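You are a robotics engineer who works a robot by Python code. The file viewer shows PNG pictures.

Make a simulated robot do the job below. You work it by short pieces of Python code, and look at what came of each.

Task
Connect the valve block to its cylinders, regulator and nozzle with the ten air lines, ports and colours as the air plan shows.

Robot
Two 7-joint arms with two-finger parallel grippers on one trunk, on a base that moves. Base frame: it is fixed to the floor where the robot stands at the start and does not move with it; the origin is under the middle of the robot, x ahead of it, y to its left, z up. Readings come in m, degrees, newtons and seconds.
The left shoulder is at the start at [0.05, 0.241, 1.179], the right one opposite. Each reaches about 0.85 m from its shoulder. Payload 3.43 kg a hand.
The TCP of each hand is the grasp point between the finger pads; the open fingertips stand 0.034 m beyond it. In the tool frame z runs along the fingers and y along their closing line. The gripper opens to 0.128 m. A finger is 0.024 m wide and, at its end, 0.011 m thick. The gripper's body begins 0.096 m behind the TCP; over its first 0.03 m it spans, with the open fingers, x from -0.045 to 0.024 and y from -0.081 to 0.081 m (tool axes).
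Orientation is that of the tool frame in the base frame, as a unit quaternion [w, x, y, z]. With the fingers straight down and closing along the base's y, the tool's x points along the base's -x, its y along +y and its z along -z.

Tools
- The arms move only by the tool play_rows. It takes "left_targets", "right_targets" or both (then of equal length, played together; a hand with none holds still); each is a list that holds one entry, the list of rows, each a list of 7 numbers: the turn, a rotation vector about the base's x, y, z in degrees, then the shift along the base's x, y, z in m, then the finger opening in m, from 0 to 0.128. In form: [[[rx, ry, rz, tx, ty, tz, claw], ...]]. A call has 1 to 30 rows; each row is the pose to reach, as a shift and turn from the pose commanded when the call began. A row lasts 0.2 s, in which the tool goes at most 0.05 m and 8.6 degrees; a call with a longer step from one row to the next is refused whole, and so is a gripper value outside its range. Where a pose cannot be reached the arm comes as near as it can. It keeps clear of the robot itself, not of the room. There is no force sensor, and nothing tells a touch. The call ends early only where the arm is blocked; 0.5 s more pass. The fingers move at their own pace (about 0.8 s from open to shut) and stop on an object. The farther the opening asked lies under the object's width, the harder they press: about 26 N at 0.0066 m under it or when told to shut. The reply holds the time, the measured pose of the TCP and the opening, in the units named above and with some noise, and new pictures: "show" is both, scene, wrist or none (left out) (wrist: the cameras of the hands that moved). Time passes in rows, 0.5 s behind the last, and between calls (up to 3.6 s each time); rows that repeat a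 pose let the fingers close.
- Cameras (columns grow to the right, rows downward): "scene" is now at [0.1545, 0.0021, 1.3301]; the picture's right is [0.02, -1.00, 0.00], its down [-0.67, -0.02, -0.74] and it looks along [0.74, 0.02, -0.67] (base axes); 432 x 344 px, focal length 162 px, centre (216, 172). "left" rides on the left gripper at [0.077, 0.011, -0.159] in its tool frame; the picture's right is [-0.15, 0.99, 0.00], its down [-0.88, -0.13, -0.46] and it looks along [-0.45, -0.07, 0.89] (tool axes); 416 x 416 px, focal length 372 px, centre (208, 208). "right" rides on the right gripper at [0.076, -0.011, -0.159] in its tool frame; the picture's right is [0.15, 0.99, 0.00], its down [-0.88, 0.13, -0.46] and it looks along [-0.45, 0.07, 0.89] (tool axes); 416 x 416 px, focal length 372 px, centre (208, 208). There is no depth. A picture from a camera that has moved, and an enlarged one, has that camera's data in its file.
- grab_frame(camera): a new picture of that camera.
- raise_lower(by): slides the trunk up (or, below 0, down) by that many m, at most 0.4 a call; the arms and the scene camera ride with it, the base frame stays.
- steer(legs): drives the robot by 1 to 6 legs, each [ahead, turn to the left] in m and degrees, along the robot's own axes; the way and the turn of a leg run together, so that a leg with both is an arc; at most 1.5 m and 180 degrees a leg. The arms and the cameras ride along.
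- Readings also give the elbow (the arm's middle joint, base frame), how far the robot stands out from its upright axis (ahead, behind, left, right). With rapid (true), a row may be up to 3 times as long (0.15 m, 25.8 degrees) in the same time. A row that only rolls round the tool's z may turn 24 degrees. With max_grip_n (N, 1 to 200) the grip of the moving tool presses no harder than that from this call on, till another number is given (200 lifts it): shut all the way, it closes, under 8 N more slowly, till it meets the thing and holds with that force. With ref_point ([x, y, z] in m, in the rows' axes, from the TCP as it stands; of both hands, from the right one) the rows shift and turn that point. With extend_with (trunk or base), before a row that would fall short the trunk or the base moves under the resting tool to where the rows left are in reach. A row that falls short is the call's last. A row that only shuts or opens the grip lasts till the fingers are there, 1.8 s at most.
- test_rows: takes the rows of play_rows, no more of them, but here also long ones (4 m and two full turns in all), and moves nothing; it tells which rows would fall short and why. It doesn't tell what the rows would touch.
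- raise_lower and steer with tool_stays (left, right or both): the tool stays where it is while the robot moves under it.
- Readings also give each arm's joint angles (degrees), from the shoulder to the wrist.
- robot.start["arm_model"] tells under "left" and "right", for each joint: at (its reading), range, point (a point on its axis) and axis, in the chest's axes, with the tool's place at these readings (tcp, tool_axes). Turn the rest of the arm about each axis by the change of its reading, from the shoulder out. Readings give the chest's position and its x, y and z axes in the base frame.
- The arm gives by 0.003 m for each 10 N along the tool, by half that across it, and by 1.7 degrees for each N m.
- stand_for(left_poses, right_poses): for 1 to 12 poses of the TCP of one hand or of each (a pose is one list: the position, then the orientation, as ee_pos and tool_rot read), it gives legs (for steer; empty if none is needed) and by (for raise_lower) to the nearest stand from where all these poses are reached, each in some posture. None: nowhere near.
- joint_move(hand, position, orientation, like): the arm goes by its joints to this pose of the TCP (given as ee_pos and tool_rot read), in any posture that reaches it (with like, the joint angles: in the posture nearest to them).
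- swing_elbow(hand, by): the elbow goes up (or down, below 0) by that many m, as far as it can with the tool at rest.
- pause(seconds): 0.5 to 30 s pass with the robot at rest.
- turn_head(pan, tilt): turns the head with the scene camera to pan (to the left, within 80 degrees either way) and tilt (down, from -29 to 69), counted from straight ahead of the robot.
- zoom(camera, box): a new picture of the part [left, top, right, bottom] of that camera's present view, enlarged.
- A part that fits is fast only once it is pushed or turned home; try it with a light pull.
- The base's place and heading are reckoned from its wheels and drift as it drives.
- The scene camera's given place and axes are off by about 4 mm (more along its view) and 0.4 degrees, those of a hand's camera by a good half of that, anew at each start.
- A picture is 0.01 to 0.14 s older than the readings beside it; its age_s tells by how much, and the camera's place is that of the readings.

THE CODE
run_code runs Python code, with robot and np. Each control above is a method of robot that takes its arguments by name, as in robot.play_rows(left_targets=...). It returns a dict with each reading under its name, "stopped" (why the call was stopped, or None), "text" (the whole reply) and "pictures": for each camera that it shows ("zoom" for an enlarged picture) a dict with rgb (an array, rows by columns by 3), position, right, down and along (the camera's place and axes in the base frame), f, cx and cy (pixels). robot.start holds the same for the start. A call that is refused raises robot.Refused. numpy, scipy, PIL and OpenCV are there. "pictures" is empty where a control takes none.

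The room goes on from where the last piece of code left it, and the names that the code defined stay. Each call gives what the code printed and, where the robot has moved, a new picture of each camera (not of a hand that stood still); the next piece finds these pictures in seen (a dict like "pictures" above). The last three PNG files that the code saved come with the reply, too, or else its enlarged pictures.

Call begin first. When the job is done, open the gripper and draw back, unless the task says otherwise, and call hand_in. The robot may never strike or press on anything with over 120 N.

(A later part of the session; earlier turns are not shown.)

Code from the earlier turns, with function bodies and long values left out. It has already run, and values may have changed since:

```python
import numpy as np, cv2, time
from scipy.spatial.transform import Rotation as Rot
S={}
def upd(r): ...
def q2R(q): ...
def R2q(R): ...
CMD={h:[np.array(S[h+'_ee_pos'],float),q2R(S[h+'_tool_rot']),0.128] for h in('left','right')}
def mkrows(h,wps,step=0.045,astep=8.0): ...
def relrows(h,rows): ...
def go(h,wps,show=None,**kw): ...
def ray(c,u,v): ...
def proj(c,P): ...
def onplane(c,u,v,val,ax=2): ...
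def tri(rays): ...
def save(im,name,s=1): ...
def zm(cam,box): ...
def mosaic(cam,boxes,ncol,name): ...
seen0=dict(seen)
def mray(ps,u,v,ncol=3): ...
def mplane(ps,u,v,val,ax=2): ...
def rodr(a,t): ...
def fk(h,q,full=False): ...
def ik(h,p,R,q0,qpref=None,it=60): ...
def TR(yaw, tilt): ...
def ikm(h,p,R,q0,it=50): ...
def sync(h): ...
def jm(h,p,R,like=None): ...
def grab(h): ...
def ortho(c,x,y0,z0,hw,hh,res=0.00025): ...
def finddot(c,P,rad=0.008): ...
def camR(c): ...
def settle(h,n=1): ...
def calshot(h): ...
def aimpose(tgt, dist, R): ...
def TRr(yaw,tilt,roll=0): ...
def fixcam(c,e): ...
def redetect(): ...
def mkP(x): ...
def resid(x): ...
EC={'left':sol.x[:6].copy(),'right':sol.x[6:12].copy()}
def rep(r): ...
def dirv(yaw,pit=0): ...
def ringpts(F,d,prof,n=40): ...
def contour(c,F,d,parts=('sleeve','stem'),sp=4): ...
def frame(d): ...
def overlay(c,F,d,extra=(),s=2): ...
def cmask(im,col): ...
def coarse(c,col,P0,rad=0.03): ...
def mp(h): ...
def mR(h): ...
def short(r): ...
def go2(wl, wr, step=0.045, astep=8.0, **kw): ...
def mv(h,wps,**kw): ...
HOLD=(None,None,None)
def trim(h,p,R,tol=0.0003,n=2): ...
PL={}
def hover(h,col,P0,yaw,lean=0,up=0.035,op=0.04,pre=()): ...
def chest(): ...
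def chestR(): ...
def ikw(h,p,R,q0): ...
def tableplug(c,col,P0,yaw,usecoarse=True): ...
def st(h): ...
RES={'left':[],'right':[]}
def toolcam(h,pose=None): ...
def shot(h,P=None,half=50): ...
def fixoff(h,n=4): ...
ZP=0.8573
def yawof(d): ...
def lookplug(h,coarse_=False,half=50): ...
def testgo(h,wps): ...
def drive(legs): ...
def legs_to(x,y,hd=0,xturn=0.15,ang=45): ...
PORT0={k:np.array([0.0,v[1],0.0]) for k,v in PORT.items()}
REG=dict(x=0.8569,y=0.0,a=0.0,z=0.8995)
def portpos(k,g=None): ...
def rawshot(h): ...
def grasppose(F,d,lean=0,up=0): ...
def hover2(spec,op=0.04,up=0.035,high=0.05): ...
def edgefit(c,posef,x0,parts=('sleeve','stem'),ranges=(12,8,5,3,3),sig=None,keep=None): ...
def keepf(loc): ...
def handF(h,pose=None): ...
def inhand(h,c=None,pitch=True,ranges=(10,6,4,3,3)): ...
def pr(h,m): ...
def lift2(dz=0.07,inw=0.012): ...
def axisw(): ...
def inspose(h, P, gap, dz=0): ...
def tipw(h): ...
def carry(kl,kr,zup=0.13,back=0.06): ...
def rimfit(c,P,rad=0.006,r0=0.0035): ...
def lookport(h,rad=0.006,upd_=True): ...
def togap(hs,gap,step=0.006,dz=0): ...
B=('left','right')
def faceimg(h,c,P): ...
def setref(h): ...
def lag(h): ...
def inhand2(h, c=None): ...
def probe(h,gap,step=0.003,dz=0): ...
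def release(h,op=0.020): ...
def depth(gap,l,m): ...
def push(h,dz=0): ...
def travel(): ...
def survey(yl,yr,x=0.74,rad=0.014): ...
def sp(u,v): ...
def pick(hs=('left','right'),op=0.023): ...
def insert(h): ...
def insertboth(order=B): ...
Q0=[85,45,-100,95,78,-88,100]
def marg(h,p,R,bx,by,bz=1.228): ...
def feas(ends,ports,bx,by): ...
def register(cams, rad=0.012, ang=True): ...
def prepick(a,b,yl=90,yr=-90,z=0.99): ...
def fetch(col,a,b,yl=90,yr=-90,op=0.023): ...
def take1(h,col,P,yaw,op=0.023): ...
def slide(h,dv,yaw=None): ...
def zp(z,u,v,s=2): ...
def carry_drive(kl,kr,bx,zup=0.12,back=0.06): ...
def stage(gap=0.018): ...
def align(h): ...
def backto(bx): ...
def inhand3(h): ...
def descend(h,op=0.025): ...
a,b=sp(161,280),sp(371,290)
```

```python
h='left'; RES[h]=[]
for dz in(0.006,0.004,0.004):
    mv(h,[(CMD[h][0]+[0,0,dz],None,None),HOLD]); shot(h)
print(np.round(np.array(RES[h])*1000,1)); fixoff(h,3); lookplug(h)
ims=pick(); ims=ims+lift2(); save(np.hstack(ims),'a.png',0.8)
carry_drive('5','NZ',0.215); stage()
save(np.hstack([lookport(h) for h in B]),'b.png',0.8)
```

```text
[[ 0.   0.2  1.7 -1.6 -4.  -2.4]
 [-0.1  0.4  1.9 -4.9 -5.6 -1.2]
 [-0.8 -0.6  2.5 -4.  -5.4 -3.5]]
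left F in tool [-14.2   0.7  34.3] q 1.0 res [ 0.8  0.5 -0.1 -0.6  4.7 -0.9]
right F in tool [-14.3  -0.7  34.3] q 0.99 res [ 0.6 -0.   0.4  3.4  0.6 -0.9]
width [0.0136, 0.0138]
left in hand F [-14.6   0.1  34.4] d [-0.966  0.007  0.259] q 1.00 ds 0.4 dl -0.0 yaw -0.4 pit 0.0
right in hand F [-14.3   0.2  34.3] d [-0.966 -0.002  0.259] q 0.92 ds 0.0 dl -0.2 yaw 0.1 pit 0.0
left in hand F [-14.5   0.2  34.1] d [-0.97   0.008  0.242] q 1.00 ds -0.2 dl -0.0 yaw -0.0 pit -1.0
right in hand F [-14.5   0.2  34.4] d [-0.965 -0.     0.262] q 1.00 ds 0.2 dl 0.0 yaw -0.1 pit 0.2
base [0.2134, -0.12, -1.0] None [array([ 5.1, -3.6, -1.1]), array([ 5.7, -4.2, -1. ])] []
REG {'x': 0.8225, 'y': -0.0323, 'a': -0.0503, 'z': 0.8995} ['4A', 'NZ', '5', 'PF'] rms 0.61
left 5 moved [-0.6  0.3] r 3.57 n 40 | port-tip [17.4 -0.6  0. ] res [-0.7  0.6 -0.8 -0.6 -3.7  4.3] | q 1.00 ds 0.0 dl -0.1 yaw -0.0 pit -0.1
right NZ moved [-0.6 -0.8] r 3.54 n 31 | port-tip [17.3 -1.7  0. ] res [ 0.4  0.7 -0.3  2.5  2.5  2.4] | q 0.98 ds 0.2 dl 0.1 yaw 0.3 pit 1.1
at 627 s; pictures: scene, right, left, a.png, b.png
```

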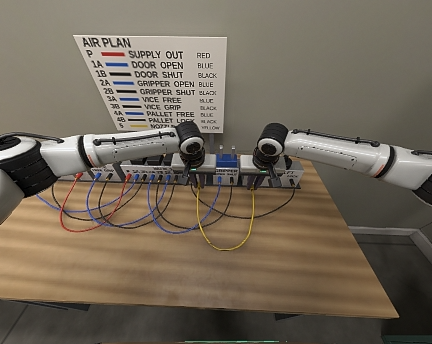

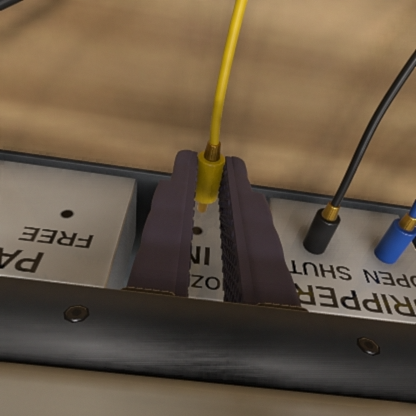

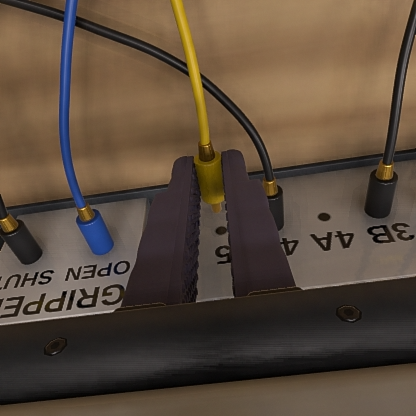

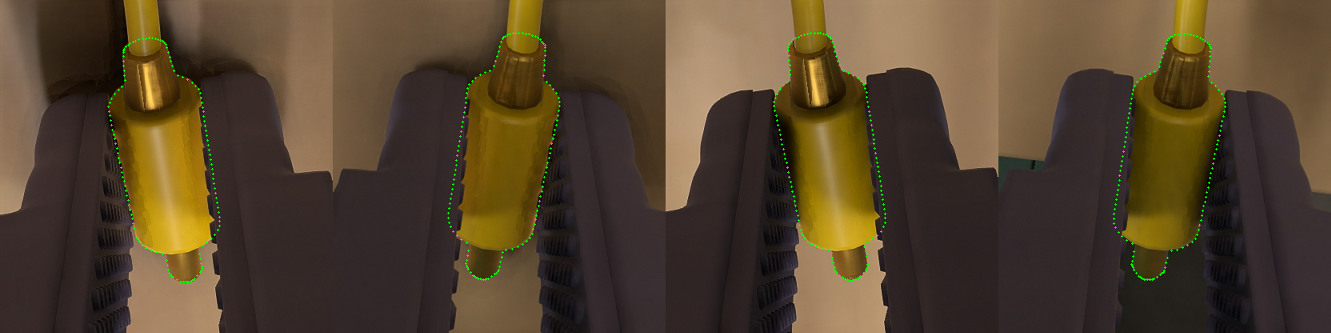

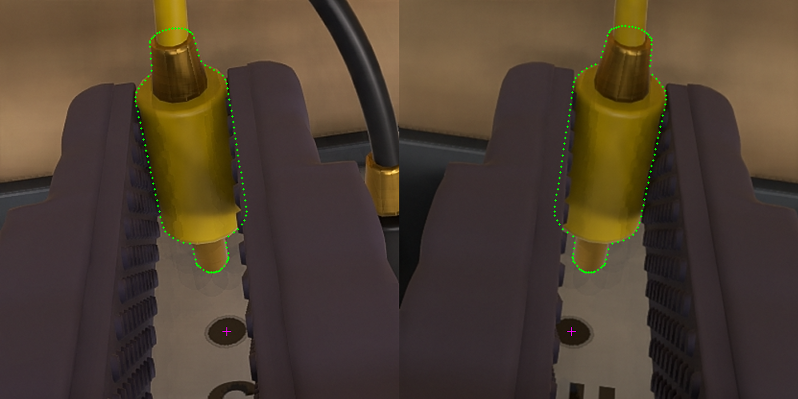

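```python
insertboth()
```

```text
left 5 moved [-0.  0.] r 3.56 n 41 | port-tip [17.4 -0.6  0. ] res [-0.7  0.6 -0.8 -0.6 -3.7  4.3] | q 1.00 ds 0.0 dl -0.1 yaw -0.1 pit -0.2
left 5 moved [-1.  1.] r 3.56 n 41 | port-tip [16.8 -0.5  0.7] res [ 0.1  0.1  0.2 -0.   0.1  0. ] | q 1.00 ds 0.0 dl -0.1 yaw -0.0 pit -0.2
left 5 moved [-0.3  0.6] r 3.53 n 41 | port-tip [13.7 -0.1  0. ] res [ 1.6 -0.9  0.4 -0.2  6.9 -3.8] | q 1.00 ds -0.0 dl -0.1 yaw 0.0 pit -0.2
left 5 moved [-0.4 -0.3] r 3.55 n 48 | port-tip [10.6 -0.9  0. ] res [ 2.2  0.3  0.9 -1.1  6.6 -5.1] | q 1.00 ds 0.0 dl 0.0 yaw 0.2 pit -0.2
off [-0.9  0.5 -0.8] dz -0.25
left gap -5.0 lag [-1.4 -0.2] q 0.76 res [ 0.3 -0.   0.7 -0.2  9.6 -4.6] | q 1.00 ds 0.0 dl 0.0 depth 3.7 [0.2176, -0.1208, 1.2272] [0.9999, -0.0141, 0.0003]
left gap -12.0 lag [-4.1 -2.3] q 0.56 res [-1.  -0.5  1.6  2.1 15.8 -4.7] | q 0.88 ds 0.0 dl -0.1 depth 8.0 [0.2167, -0.1205, 1.227] [0.9999, -0.014, 0.0011]
left gap -16.0 lag [-3.7 -2.2] q 0.54 res [-0.9 -0.7  1.5 -0.2 17.  -4.3] | q 1.00 ds -0.2 dl -0.1 depth 12.1 [0.217, -0.1206, 1.2269] [0.9999, -0.0141, 0.0009]
left gap -18.0 lag [-4.9 -3.1] q 0.52 res [-2.3 -0.3  1.7  2.2 18.3 -5. ] | q 1.00 ds -0.3 dl -0.1 depth 12.8 [0.2166, -0.1206, 1.227] [0.9999, -0.0141, 0.0013]
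left gap -8.9 lag [3.7 2.4] q 0.54 res [ 4.7  0.8  0.  -1.2  0.1 -3.1] | q 1.00 ds -0.2 dl -0.1 depth 12.4 [0.2193, -0.1218, 1.2265] [0.9999, -0.0142, -0.0008]
left 5 HOME
right NZ moved [0.4 0.2] r 3.50 n 34 | port-tip [17.8 -1.5  0. ] res [ 0.8 -0.  -0.4  2.4  3.6  2.3] | q 0.98 ds 0.2 dl 0.1 yaw 0.1 pit 0.8
right NZ moved [-0.5  0.9] r 3.53 n 40 | port-tip [16.2 -0.5  0.4] res [-0.6  0.8 -0.   0.9 -0.6  0.4] | q 0.98 ds 0.1 dl 0.1 yaw 0.1 pit 0.7
right NZ moved [-0.5  0.4] r 3.51 n 40 | port-tip [13.5 -0.3  0. ] res [-0.7  1.4 -0.2 -4.6 -4.  -4.8] | q 0.98 ds 0.1 dl 0.1 yaw 0.1 pit 0.7
right NZ moved [0.5 0.2] r 3.49 n 39 | port-tip [11.5 -0.3  0. ] res [-0.5  0.4  0.7 -0.9 -4.7 -4. ] | q 0.98 ds 0.1 dl 0.0 yaw 0.0 pit 0.6
off [ 0.4  0.3 -0.3] dz 0.0
right gap -5.0 lag [-1.2  0.8] q 0.56 res [-1.   0.9  0.9 -3.   0.1 -4. ] | q 0.92 ds 0.0 dl 0.0 depth 3.8 [0.2172, -0.1211, 1.2216] [0.9999, -0.0142, 0.0004]
right gap -12.0 lag [-3.7 -2.1] q 0.54 res [-5.2  0.4  1.8 -1.7  5.7 -5.9] | q 1.00 ds -0.0 dl 0.0 depth 8.3 [0.2167, -0.1206, 1.2229] [0.9999, -0.0142, 0.0013]
right gap -16.0 lag [-3.6 -2.1] q 0.55 res [-4.5  0.8  2.4 -3.3  8.8 -5.8] | q 1.00 ds -0.1 dl 0.1 depth 12.3 [0.2171, -0.1206, 1.2228] [0.9999, -0.0141, 0.001]
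right gap -18.0 lag [-4.6 -2.6] q 0.51 res [-5.2  0.4  2.8 -2.3 12.  -6. ] | q 1.00 ds -0.2 dl 0.1 depth 13.3 [0.2168, -0.1206, 1.2229] [0.9999, -0.0141, 0.0013]
right gap -8.8 lag [ 3.2 -1.7] q 0.41 res [ 1.   0.2  0.1 -2.4 -8.5 -6.9] | q 1.00 ds -0.1 dl 0.0 depth 11.8 [0.2192, -0.1209, 1.2214] [0.9999, -0.014, -0.0008]
right NZ HOME
at 646 s; pictures: scene, right, left, a.png
```

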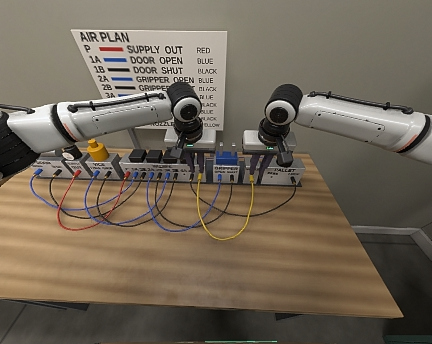

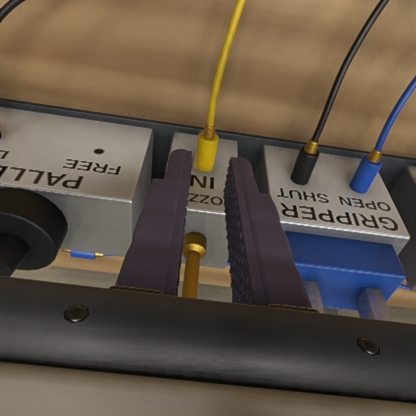

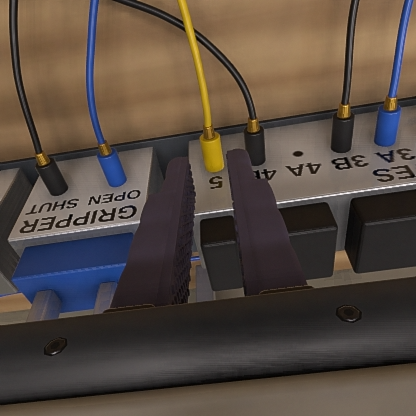

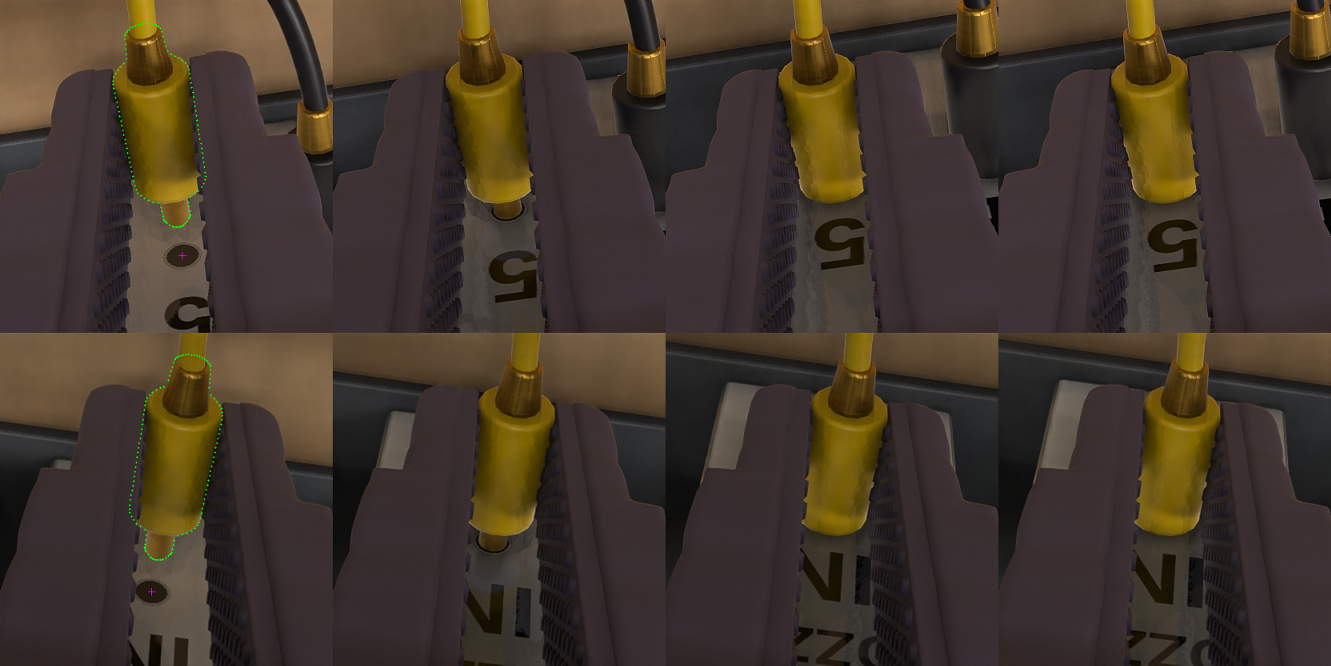

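```python
def rig(u,v,z=0.0):
    a=REG['a']; return np.array([REG['x']+u*np.cos(a)-v*np.sin(a),REG['y']+u*np.sin(a)+v*np.cos(a),z])
def torig(P):
    a=REG['a']; d=np.array(P)-[REG['x'],REG['y'],0]; return np.array([d[0]*np.cos(a)+d[1]*np.sin(a),-d[0]*np.sin(a)+d[1]*np.cos(a),d[2]])
go2([([0.66,0.15,1.08],TR(0,22),0.07),HOLD,HOLD],[([0.74,-0.33,1.1],TR(0,15),0.1),([0.83,-0.42,1.1],TR(0,10),0.1),HOLD])
RES['right']=[]; c=shot('right'); fixoff('right'); h1=shot('right'); save(h1['rgb'],'a.png',2)
```

```text
at 649 s; pictures: scene, right, left, a.png
```

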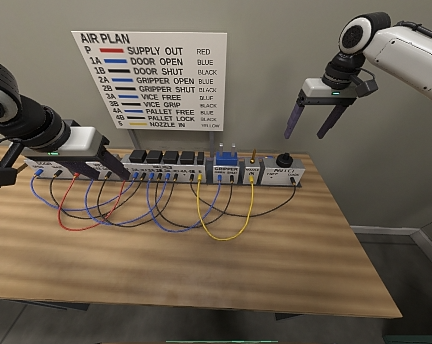

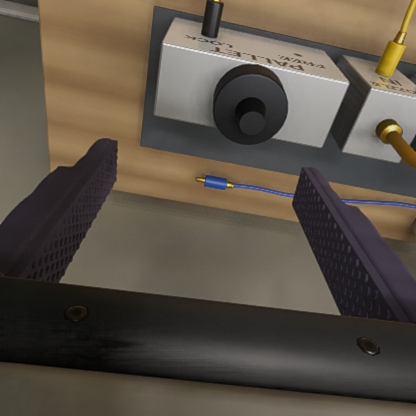

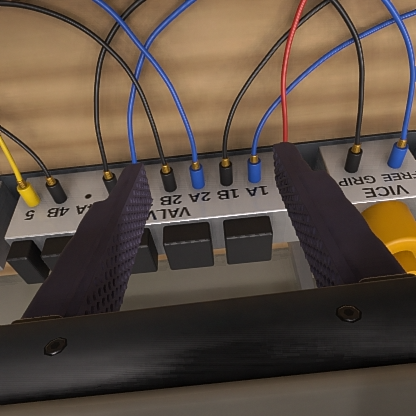

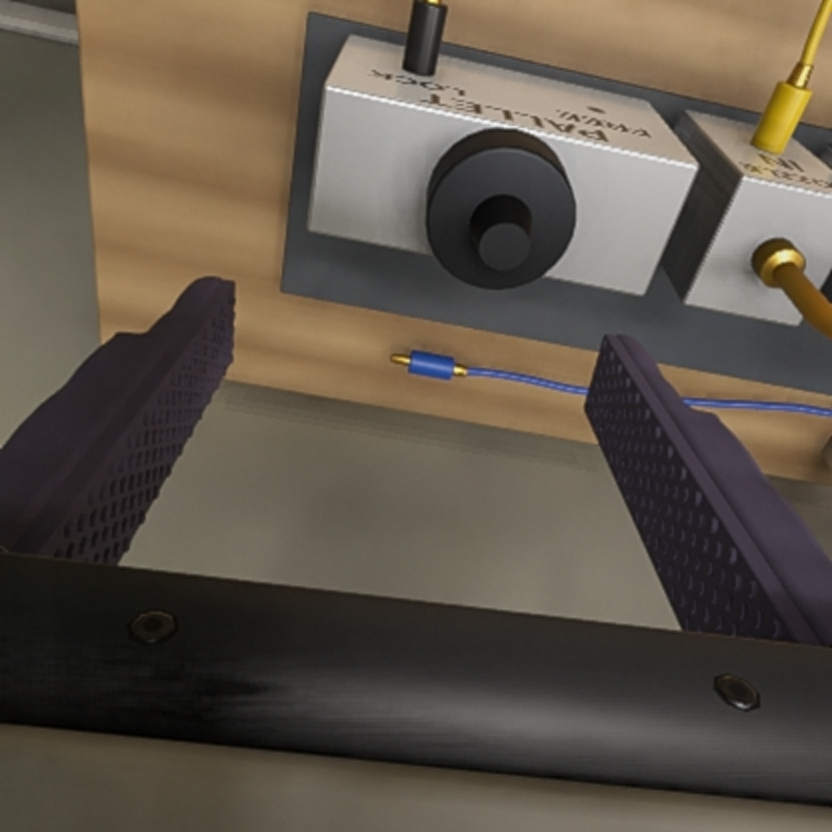

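```python
def hp(u,v,z): return torig(onplane(h1,u/2,v/2,z))
print('plug',hp(431,364,ZP),hp(392,359,ZP)); print('plate',hp(282,292,0.853),hp(600,345,0.853),hp(309,13,0.853)); print('back edge',hp(230,380,0.85),hp(590,441,0.85))
print('block',hp(308,231,0.942),hp(645,295,0.942),hp(327,88,0.942)); print('knob',hp(503,245,0.989))
print('skirting top z=.1/ floor',[hp(40,36,z) for z in(0.1,0.08)],hp(40,8,0),hp(40,20,0.1))
print('right edge',hp(80,100,0.85),'post',hp(828,450,0.85))
z=zm('scene',[335,205,425,255]); save(z['rgb'],'a.png',2); zw=z
c=zm('right',[0,0,70,70]); save(c['rgb'],'b.png',1); cw=fixcam(c,EC['right'])
```

```text
plug [ 0.1717 -0.3548  0.8573] [ 0.1733 -0.3791  0.8573]
plate [ 0.1438 -0.4505  0.853 ] [ 0.1388 -0.2563  0.853 ] [-0.0053 -0.4512  0.853 ]
back edge [ 0.2163 -0.4782  0.85  ] [ 0.2142 -0.2356  0.85  ]
block [ 0.0618 -0.4315  0.942 ] [ 0.0604 -0.2793  0.942 ] [ 0.0025 -0.4308  0.942 ]
knob [ 0.0307 -0.3567  0.989 ]
skirting top z=.1/ floor [array([ 0.2378, -0.9115,  0.1   ]), array([ 0.2434, -0.9204,  0.08  ])] [ 0.2257 -0.9519 -0.    ] [ 0.2168 -0.9094  0.1   ]
right edge [ 0.058  -0.5616  0.85  ] post [ 0.1868 -0.077   0.85  ]
at 649 s; pictures: a.png, b.png
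```

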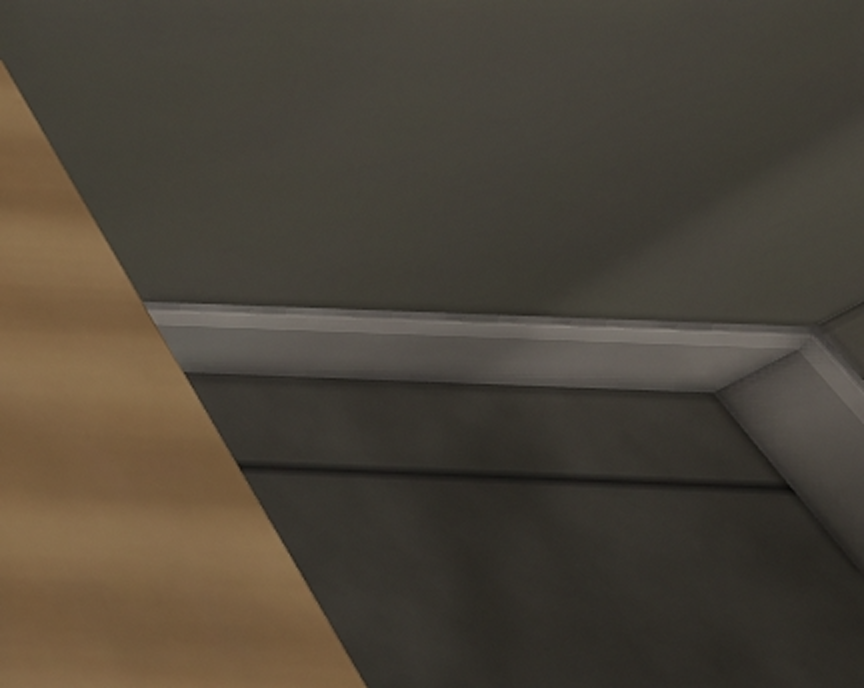

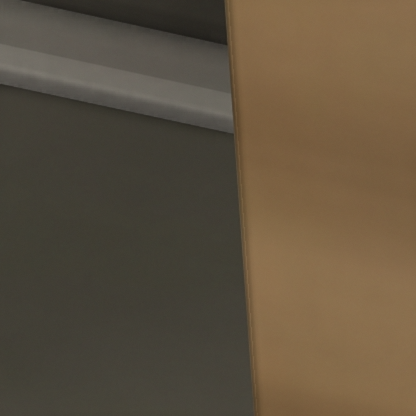

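```python
print('wall',torig(onplane(zw,200/2,374/2,0)),torig(onplane(zw,700/2,392/2,0)),torig(onplane(cw,150,30,0)))
A=np.degrees(REG['a']); bp=np.array([*S['robot x, y, heading'][:2],0]); print('base in rig',torig(bp),'leg',torig(onplane(seen0['scene'],290,280,0)))
def Rl(yaw,tilt,lean): return Rot.from_rotvec(dirv(np.radians(yaw+A))*np.radians(lean))*TR(yaw+A,tilt)
def ppose(u,v,z,yaw,tilt,lean):
    R=Rl(yaw,tilt,lean); return rig(u,v,z)-0.031*R.apply([0,0,1]),R
path=[(0.10,-0.40,1.06,-90,0,10),(0.172,-0.355,0.92,-90,0,10),(0.172,-0.355,0.857,-90,0,10),(0.165,-0.36,0.90,-90,0,10),(0.13,-0.50,1.0,-90,15,10),(0.11,-0.58,1.15,-90,40,10),(0.09,-0.56,1.32,-90,60,10),(0.07,-0.50,1.47,-80,75,0),(-0.15,-0.5,1.47,-45,75,0)]
for hd in(25,32,40):
    C=Rot.from_euler('z',hd,degrees=True); q=np.array(Q0,float); out=[]
    for w in path:
        p,R=ppose(*w); q,e,mg=ikm('right',C.inv().apply(p-bp-[0,0,1.225]),C.inv()*R,q,it=40); out.append((round(mg) if e<1e-3 else -round(e*1000)))
        if hd==32: print(np.round(q))
    print(hd,out)
```

```text
wall [ 0.2172 -1.2977  0.    ] [ 0.2171 -1.7343  0.    ] [ 0.226  -0.9365  0.    ]
base in rig [-0.6022 -0.1171  0.    ] leg [-0.2886 -0.4935  0.    ]
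25 [20, 38, 41, 38, 24, 7, -23, -40, -218]
[ 95.  85. -77.  78.  82. -99. 116.]
[ 78.  70. -80.  57.  83. -77. 113.]
[ 67.  67. -75.  53.  83. -70. 111.]
[ 70.  71. -73.  59.  81. -76. 113.]
[ 79.  83. -71.  67.  68. -92. 108.]
[ 100.   80.  -77.   68.   38. -113.   98.]
[ 114.   66.  -78.   63.    7. -115.   79.]
[ 100.   40.  -25.   60.  -58. -112.   30.]
[111.  -0.  16. 123. -88. -93. -55.]
32 [16, 38, 45, 39, 23, 2, -71, 3, 21]
40 [19, 39, 48, 43, 32, 23, 13, 4, 1]
at 649 s; pictures: none, as the robot has not moved
```

```python
def chain(path,hd,bp_,q=None,verbose=False):
    C=Rot.from_euler('z',hd,degrees=True); q=np.array(Q0 if q is None else q,float); out=[]; prev=None
    for w in path:
        p,R=ppose(*w); mgs=[]
        for t in([1] if prev is None else [0.33,0.66,1]):
            pi=p if prev is None else prev[0]+(p-prev[0])*t; Ri=R if prev is None else Rot.from_rotvec((R*prev[1].inv()).as_rotvec()*t)*prev[1]
            q,e,mg=ikm('right',C.inv().apply(pi-bp_-[0,0,1.225]),C.inv()*Ri,q,it=40 if prev is None else 14); mgs.append(round(mg) if e<1e-3 else -round(e*1000))
        out.append(min(mgs)); prev=(p,R)
        if verbose: print(w,np.round(q))
    return out
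base_path=[(0.172,-0.355,0.857,-90,0,10),(0.165,-0.36,0.90,-90,0,10),(0.13,-0.50,1.0,-85,10,10)]
for tail in ([(0.11,-0.60,1.13,-60,30,10),(0.10,-0.60,1.30,-35,55,0),(0.08,-0.55,1.47,-20,80,0),(-0.1,-0.55,1.47,-20,80,0)],
             [(0.11,-0.58,1.13,-45,30,0),(0.10,-0.58,1.30,-20,60,0),(0.08,-0.53,1.47,0,85,0),(-0.05,-0.6,1.47,-20,85,0)]):
    print(chain(base_path+tail,32,bp,verbose=True))
```

```text
(0.172, -0.355, 0.857, -90, 0, 10) [ 71.  67. -82.  53.  86. -69. 112.]
(0.165, -0.36, 0.9, -90, 0, 10) [ 73.  71. -77.  59.  83. -75. 113.]
(0.13, -0.5, 1.0, -85, 10, 10) [ 80.  86. -72.  66.  75. -89. 100.]
(0.11, -0.6, 1.13, -60, 30, 10) [ 82.  97. -58.  77.  59. -95.  70.]
(0.1, -0.6, 1.3, -35, 55, 0) [ 74. 102. -33.  92.  48. -95.  43.]
(0.08, -0.55, 1.47, -20, 80, 0) [ 68. 105. -13.  99.  49. -83.  33.]
(-0.1, -0.55, 1.47, -20, 80, 0) [ 85. 126. -12. 118.  72. -95.  34.]
[46, 40, 26, 20, 18, 23, 20]
(0.172, -0.355, 0.857, -90, 0, 10) [ 71.  67. -82.  53.  86. -69. 112.]
(0.165, -0.36, 0.9, -90, 0, 10) [ 73.  71. -77.  59.  83. -75. 113.]
(0.13, -0.5, 1.0, -85, 10, 10) [ 80.  86. -72.  66.  75. -89. 100.]
(0.11, -0.58, 1.13, -45, 30, 0) [ 85.  95. -59.  77.  58. -99.  54.]
(0.1, -0.58, 1.3, -20, 60, 0) [ 83. 112. -46.  99.  61. -79.  35.]
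(0.08, -0.53, 1.47, 0, 85, 0) [ 93. 110. -34.  97.  70. -67.  15.]
(-0.05, -0.6, 1.47, -20, 85, 0) [ 97. 122. -28. 113.  61. -84.  26.]
[46, 40, 26, 16, 21, 33, 25]
at 649 s; pictures: none, as the robot has not moved
```

```python
x0,y0,h0=S['robot x, y, heading']
go2([([x0+0.42,y0+0.27,1.1],TR(0,22),0.03)],[([x0+0.45,y0-0.33,1.1],TR(-30,15),0.06)])
r=drive([[0,32-h0]]); go2([HOLD],[HOLD])
for h in B: shot(h); fixoff(h)
mv('right',[(*ppose(-0.08,-0.40,1.08,-90,0,10),0.06),HOLD])
RES['right']=[]; shot('right'); fixoff('right'); h2=shot('right'); save(h2['rgb'],'a.png',2); print(S['right_joint angles'])
```

```text
base [0.2154, -0.1243, 31.1] None [array([ 0.4,  3.2, -1. ]), array([0.6, 4.3, 0. ])] []
[99.0, 108.3, -69.6, 119.6, 94.8, -109.2, 134.9]
at 655 s; pictures: scene, right, left, a.png
```

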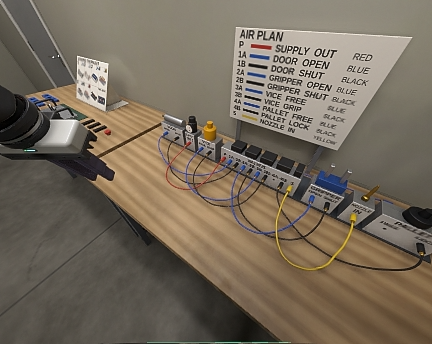

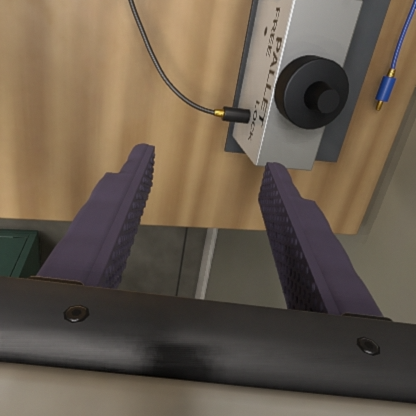

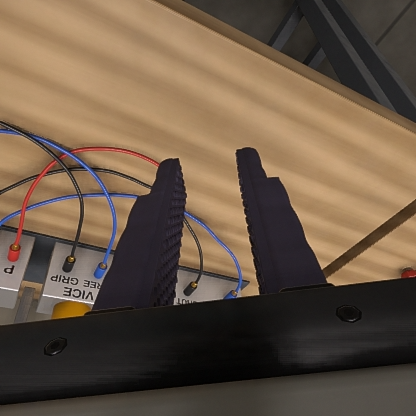

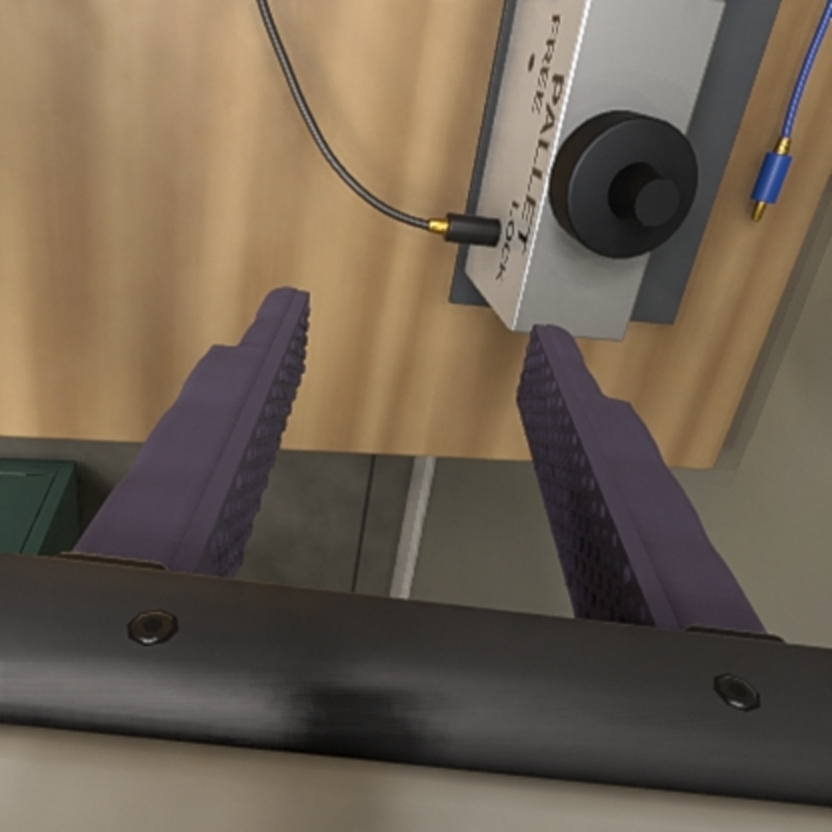

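```python
def hp(u,v,z,c=h2): return torig(onplane(c,u/2,v/2,z))
print('plug',hp(771,178,ZP),hp(757,218,ZP),'plate',hp(672,323,0.853),hp(450,302,0.853),'corner',hp(714,467,0.85),'knob',hp(656,203,0.989),'PF',hp(532,62,0.8995))
Pb=onplane(h2,771/2,178/2,ZP); ub,vb,_=torig(Pb)
mv('right',[(*ppose(ub-0.04,vb,1.06,-90,0,10),0.03),(*ppose(ub-0.022,vb,0.98,-90,0,10),0.03,0.02),HOLD])
print(S['right_joint angles'])
```

```text
plug [ 0.1705 -0.368   0.8573] [ 0.1706 -0.3916  0.8573] plate [ 0.1395 -0.4635  0.853 ] [-0.0094 -0.4618  0.853 ] corner [ 0.2119 -0.5721  0.85  ] knob [ 0.0287 -0.3688  0.989 ] PF [-0.0034 -0.3272  0.8995]
[82.6, 74.1, -73.7, 65.9, 80.3, -88.6, 114.6]
at 658 s; pictures: scene, right
```

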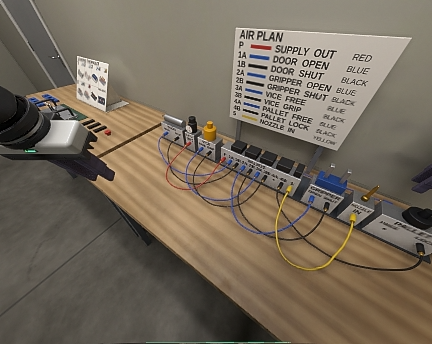

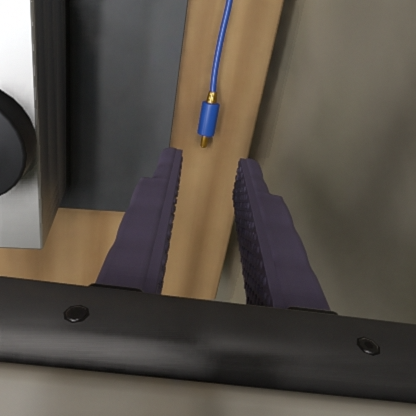

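```python
REG['y']-=0.011; REG['x']-=0.002
upd(robot.turn_head(pan=-45,tilt=35))
im=hover2({'right':('b',Pb,-90+A,10)},op=0.024,high=0.02); save(im,'a.png')
z=zm('scene',[140,70,320,250]); save(z['rgb'],'b.png',2); print(torig(PL['right']['F']))
```

```text
right [ 0.9737 -0.4207  0.8573] -94.3 q 1.0 [72.0, 70.2, -75.0, 58.6, 82.2, -76.2, 112.2] [-0.4 -0.1 -1.3  0.2  5.1  5. ]
[ 0.1719 -0.3692  0.8573]
at 660 s; pictures: scene, right, a.png, b.png
```

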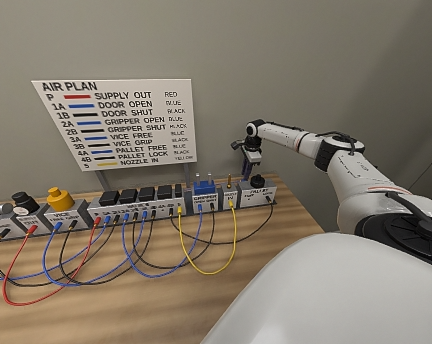

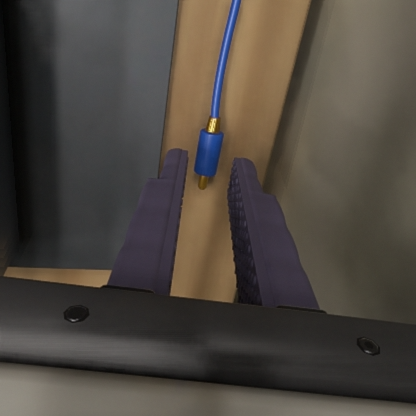

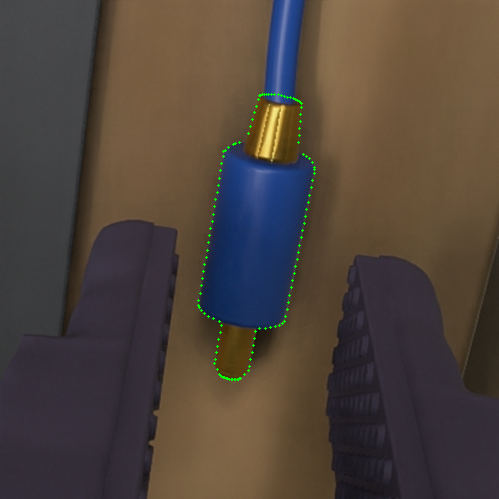

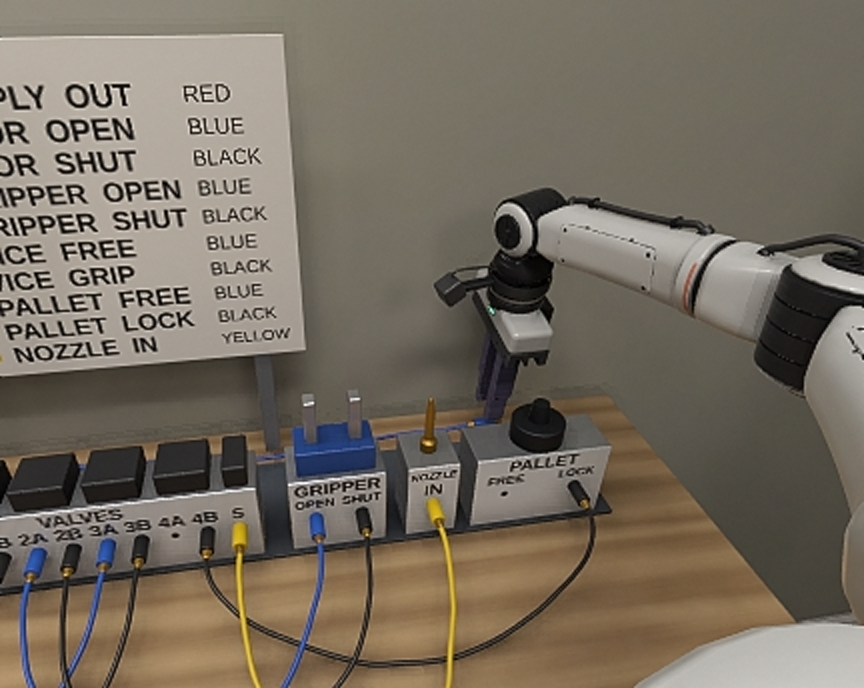

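```python
im=descend('right',0.022); mv('right',[(None,None,0.0),HOLD]); print(S['right_gripper_width']); assert 0.012<S['right_gripper_width']<0.016
c=shot('right',PL['right']['F']-0.012*PL['right']['d'],50); save(np.hstack([cv2.resize(im,(416,416)),c['rgb']]),'a.png')
mv('right',[(*ppose(0.165,-0.36,0.90,-90,0,10),None,0.015),(*ppose(0.14,-0.50,1.0,-85,10,10),None,0.02),(*ppose(0.12,-0.60,1.13,-60,30,10),None,0.02),HOLD])
z=zm('scene',[140,70,360,250]); save(z['rgb'],'b.png',2)
```

```text
right F in tool [-14.5  -0.3  31. ] q 0.99 res [-0.2  1.2  0.  -0.9 -2.5  1.1]
0.0135
at 669 s; pictures: scene, right, a.png, b.png
```

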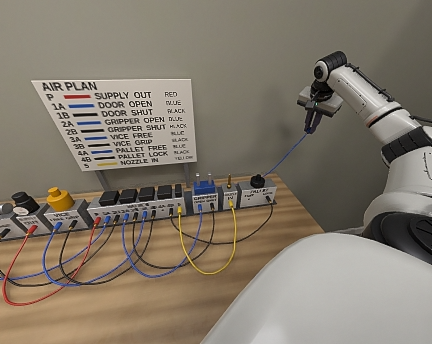

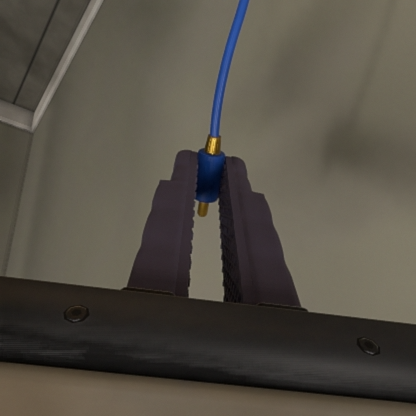

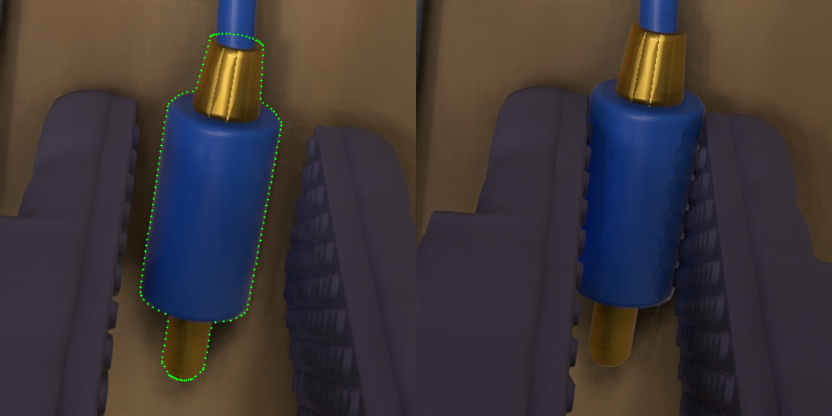

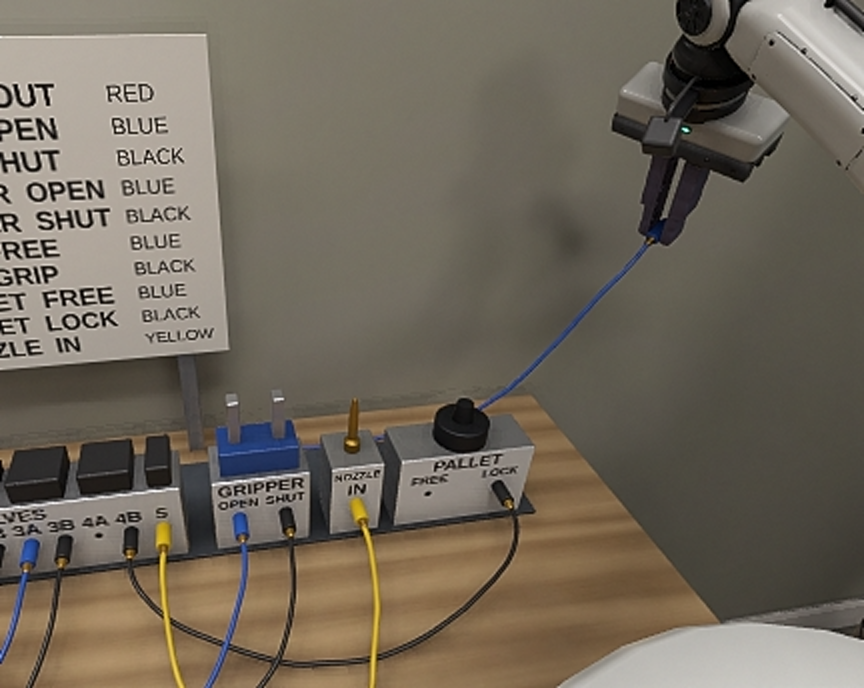

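```python
mv('right',[(*ppose(0.12,-0.59,1.30,-35,55,0),None,0.015),(*ppose(0.11,-0.52,1.40,-25,70,0),None,0.012),(*ppose(0.10,-0.52,1.48,-20,82,0),None,0.01),HOLD,HOLD])
upd(robot.turn_head(pan=-50,tilt=22)); upd(robot.pause(seconds=2)); print(S['right_gripper_width'],S['right_joint angles'])
```

```text
0.0135 [100.7, 84.5, -32.1, 96.8, 31.7, -93.2, 22.5]
at 679 s; pictures: scene, right
```

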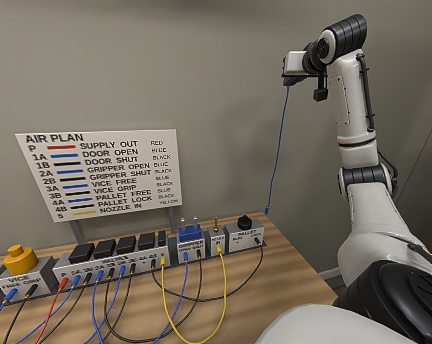

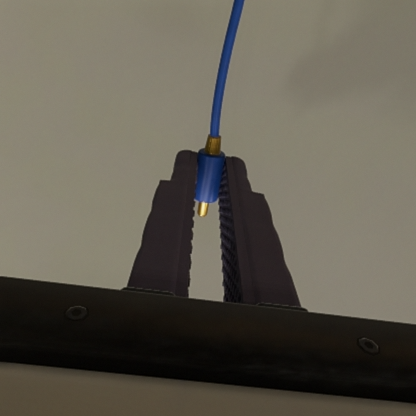

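```python
lay=[(-0.10,-0.52,1.48,-20,82,0),(-0.27,-0.49,1.47,0,80,0),(-0.27,-0.47,1.42,10,75,0),(-0.275,-0.38,1.37,25,62,0),(-0.285,-0.24,1.25,50,42,0),(-0.295,-0.09,1.05,75,22,0),(-0.30,0.0,0.92,85,14,0),(-0.30,0.03,0.862,90,10,0)]
for ub in(-0.72,-0.77,-0.82): print(ub,chain(lay,A,rig(ub,-0.11),q=[100,85,-32,97,32,-93,22],verbose=ub==-0.77))
mv('right',[(*ppose(0.03,-0.53,1.48,-20,82,0),None,0.01),HOLD])
r=upd(robot.steer(legs=[[0,float(A-S['robot x, y, heading'][2])]],tool_stays='right')); print(r['text'])
sync('left');sync('right')
upd(robot.turn_head(pan=-15,tilt=30))
```

```text
-0.72 [29, 26, 25, 25, 25, 26, 28, 18]
(-0.1, -0.52, 1.48, -20, 82, 0) [104.  45. -53.  84.  32. -81.  39.]
(-0.27, -0.49, 1.47, 0, 80, 0) [106.  72. -42. 112.  69. -84.  34.]
(-0.27, -0.47, 1.42, 10, 75, 0) [100.  79. -42. 114.  82. -75.  27.]
(-0.275, -0.38, 1.37, 25, 62, 0) [103.  69. -47. 111.  94. -81.  22.]
(-0.285, -0.24, 1.25, 50, 42, 0) [102.  53. -61. 108. 103. -82.  11.]
(-0.295, -0.09, 1.05, 75, 22, 0) [ 95.  25. -83.  96.  96. -77.  -3.]
(-0.3, 0.0, 0.92, 85, 14, 0) [ 86.   3. -93.  76.  89. -72. -12.]
(-0.3, 0.03, 0.862, 90, 10, 0) [ 79.  -8. -94.  61.  85. -74. -21.]
-0.77 [34, 31, 30, 31, 33, 35, 26, 15]
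-0.82 [41, 34, 37, 36, 33, 35, 21, 8]
time: 690.2
left_ee_pos: [0.6419, 0.1426, 1.1008]
left_tool_rot: [0.187, 0.013, 0.982, -0.002]
left_gripper_width: 0.0297
left_joint angles: [100.1, 68.7, -77.4, 128.4, 87.8, -94.2, 59.3]
left_elbow: [0.4099, 0.3974, 1.238]
right_ee_pos: [0.8055, -0.5505, 1.4842]
right_tool_rot: [0.644, 0.144, 0.74, -0.126]
right_gripper_width: 0.0135
right_joint angles: [103.0, 47.4, -45.5, 90.1, 32.4, -86.9, 35.1]
right_elbow: [0.4663, -0.5891, 1.2731]
trunk travel left (down, up): [-0.382, 0.019]
robot x, y, heading: [0.2194, -0.1213, -1.9]
stands out: [0.639, 0.28, 0.587, 0.533]
chest position: [0.2174, -0.1209, 1.2117]
chest axes: [[0.9995, -0.0318, 0.0], [0.0318, 0.9995, 0.0001], [0.0, -0.0001, 1.0]]
head pan, tilt: [-50.0, 22.0]
at 692 s; pictures: scene, right, left
```

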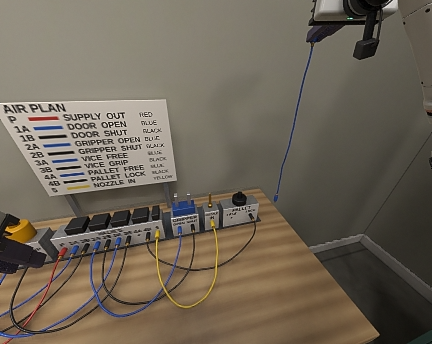

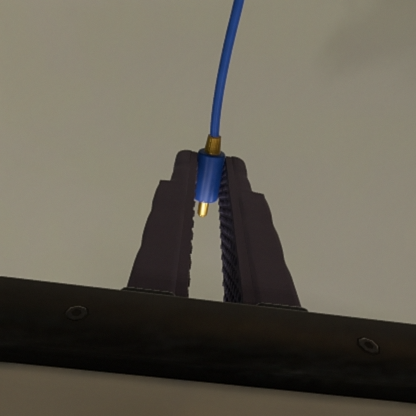

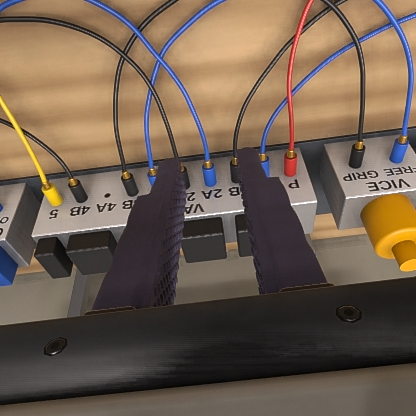

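```python
c=rawshot('left'); P4=onplane(c,108,195,0.8995); print('4A',torig(P4),PORT0['4A'])
register([c],0.014,ang=False)
A=np.degrees(REG['a'])
mv('left',[([0.6,0.33,1.08],TR(0,22),0.05)])
drive([[-0.16,0]]); go2([HOLD],[HOLD])
for h in B: shot(h); fixoff(h)
print(torig([*S['robot x, y, heading'][:2],0]))
mv('right',[(*ppose(-0.27,-0.49,1.47,0,80,0),None,0.01),HOLD]); upd(robot.pause(seconds=3)); upd(robot.turn_head(pan=-10,tilt=35))
```

```text
4A [-0.0003  0.0401  0.8995] [0.     0.0273 0.    ]
REG {'x': 0.8216, 'y': -0.0316, 'a': -0.0503, 'z': 0.8995} ['4A'] rms 0.00
base [0.0579, -0.1155, -1.5] None [array([2.5, 0.9, 1.1]), array([1.4, 0. , 1.8])] []
[-0.7562 -0.1205  0.    ]
at 704 s; pictures: scene, right, left
```

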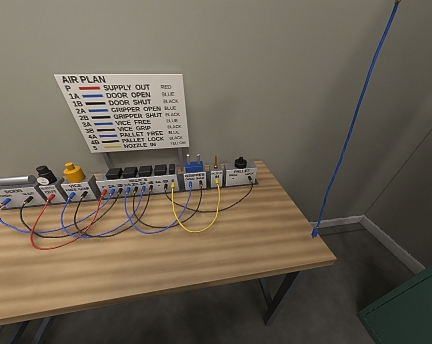

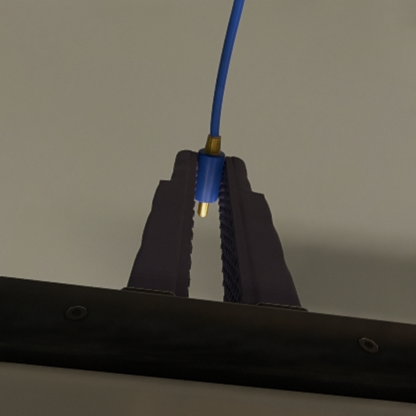

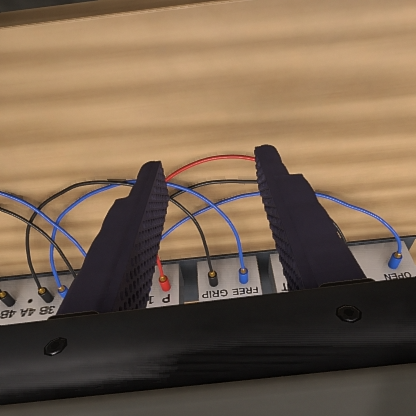

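```python
sc=seen['scene']; Ph=onplane(sc,315,234,0.922); ph=torig(Ph); print(ph,'corner',torig(onplane(sc,336,260,0.85)))
du,dv=np.clip(-0.28-ph[0],-0.05,0.05),np.clip(-0.48-ph[1],-0.05,0.08); print(du,dv)
mv('right',[(*ppose(-0.27+du,-0.49+dv,1.47,0,80,0),None,0.006),HOLD,HOLD,(*ppose(-0.27+du,-0.48+dv,1.415,10,75,0),None,0.008),(*ppose(-0.275+du*0.7,-0.38+dv*0.7,1.37,25,62,0),None,0.012),(*ppose(-0.285,-0.24,1.26,50,42,0),None,0.015),HOLD])
```

```text
[-0.3489 -0.487   0.922 ] corner [-0.4027 -0.5487  0.85  ]
0.05 0.00701355644005347
at 717 s; pictures: scene, right
```

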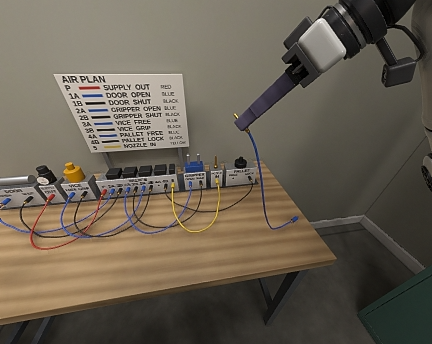

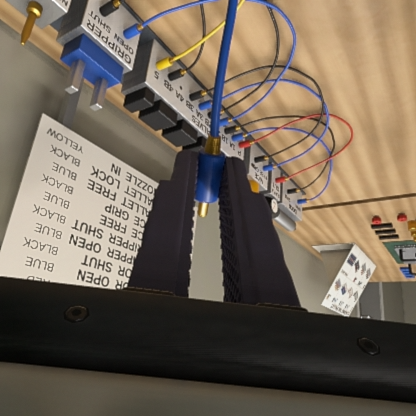

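```python
print(torig(sp(294,219)))
mv('right',[(*ppose(-0.30,-0.09,1.06,75,22,0),None,0.02),(*ppose(-0.315,0.0,0.92,87,12,0),None,0.02),(*ppose(-0.32,0.035,0.88,90,8,0),None,0.012),HOLD])
RES['right']=[]; shot('right'); print(fixoff('right')*1000)
```

```text
[-0.2403 -0.4996  0.8573]
[ 0.6902  0.4515  0.6152  4.1298 -2.4088 -2.7155]
at 723 s; pictures: scene, right
```

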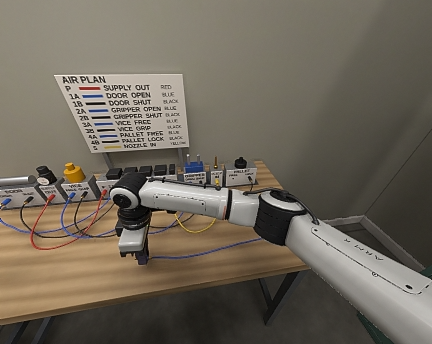

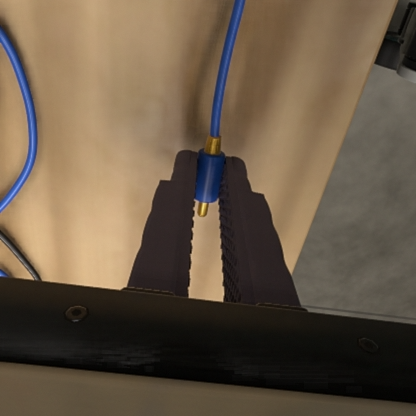

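```python
mv('right',[(*ppose(-0.32,0.035,0.8595,90,6,0),None,0.006),HOLD,(None,None,0.026),HOLD,(*ppose(-0.32,0.03,0.90,90,8,0),None,0.015),(*ppose(-0.32,-0.05,1.0,70,15,0),None),(*ppose(-0.28,-0.36,1.04,0,20,0),0.05)])
upd(robot.turn_head(pan=0,tilt=45))
zz=mosaic('scene',[[110,195,230,290.5],[230,195,350,290.5]],2,'a.png')
```

```text
at 729 s; pictures: scene, right, a.png
```

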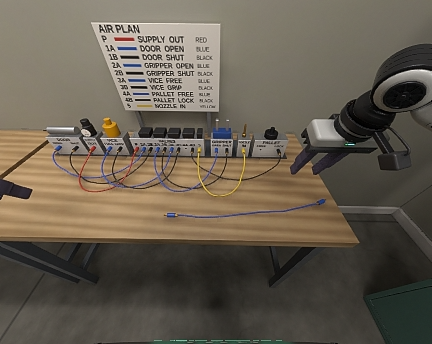

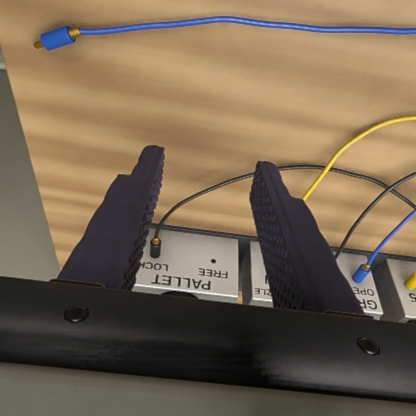

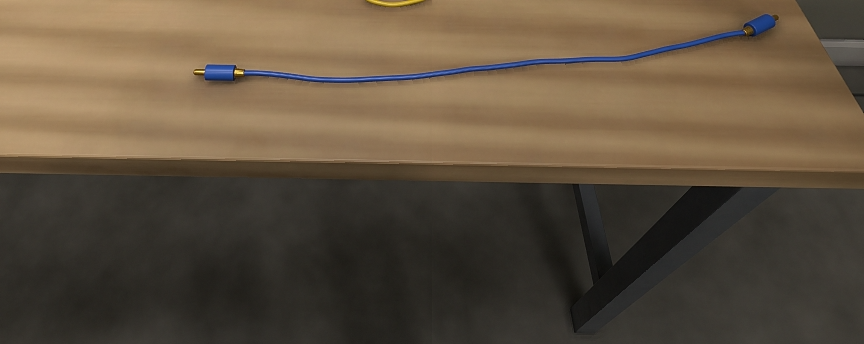

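```python
def mz(u,v):
    o,d=mray(zz,u,v,2); return o+d*(ZP-o[2])/d[2]
a,b=mz(219,72),mz(761,25); ya=yawof(mz(194,72)-a); yb=yawof(mz(778,17)-b); print(a,b,ya,yb,feas([a,b],('4A','PF'),0.058,-0.1155),feas([a,b],('4A','PF'),0.02,-0.1155))
drive([[-0.03,0]]); go2([HOLD],[HOLD])
for h in B: shot(h); fixoff(h)
prepick(a,b,ya,yb)
im=hover2({'left':('b',a,ya,0),'right':('b',b,yb,0)},op=0.03,high=0.025); save(im,'a.png')
for h in B:
    P=PL[h]; c=shot(h,P['F']-0.012*P['d'],45)
    x,q=edgefit(c,lambda x:(np.array(x[:3]),dirv(x[3])),[*P['F'],np.radians(yawof(P['d']))],ranges=(8,5,3,3,3)); print(h,'free z',x,q)
```

```text
[0.504  0.0237 0.8573] [ 0.5388 -0.5164  0.8573] 88.04007274087365 -67.8868381373167 [9, 22, -99, -99] [16, 23, -99, -99]
base [0.0303, -0.1148, -2.2] None [array([1. , 2.2, 0.8]), array([1.8, 3.5, 1. ])] []
left [0.5036 0.034  0.8573] 87.5 q 0.99 [88.9, 22.7, -98.7, 91.4, 83.0, -95.0, 158.9] [ 0.  -0.4 -2.2  3.2 -3.9 -2.2]
right [ 0.547  -0.5335  0.8573] -67.1 q 1.0 [66.7, 52.4, -67.4, 92.9, 61.6, -97.7, 101.7] [ 0.   1.8  0.3  0.1  1.4 -1.8]
left free z [0.5036 0.0345 0.8566 1.5257] 0.974025974025974
right free z [ 0.5472 -0.5338  0.857  -1.1701] 0.9666666666666667
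at 735 s; pictures: scene, right, left, a.png
```

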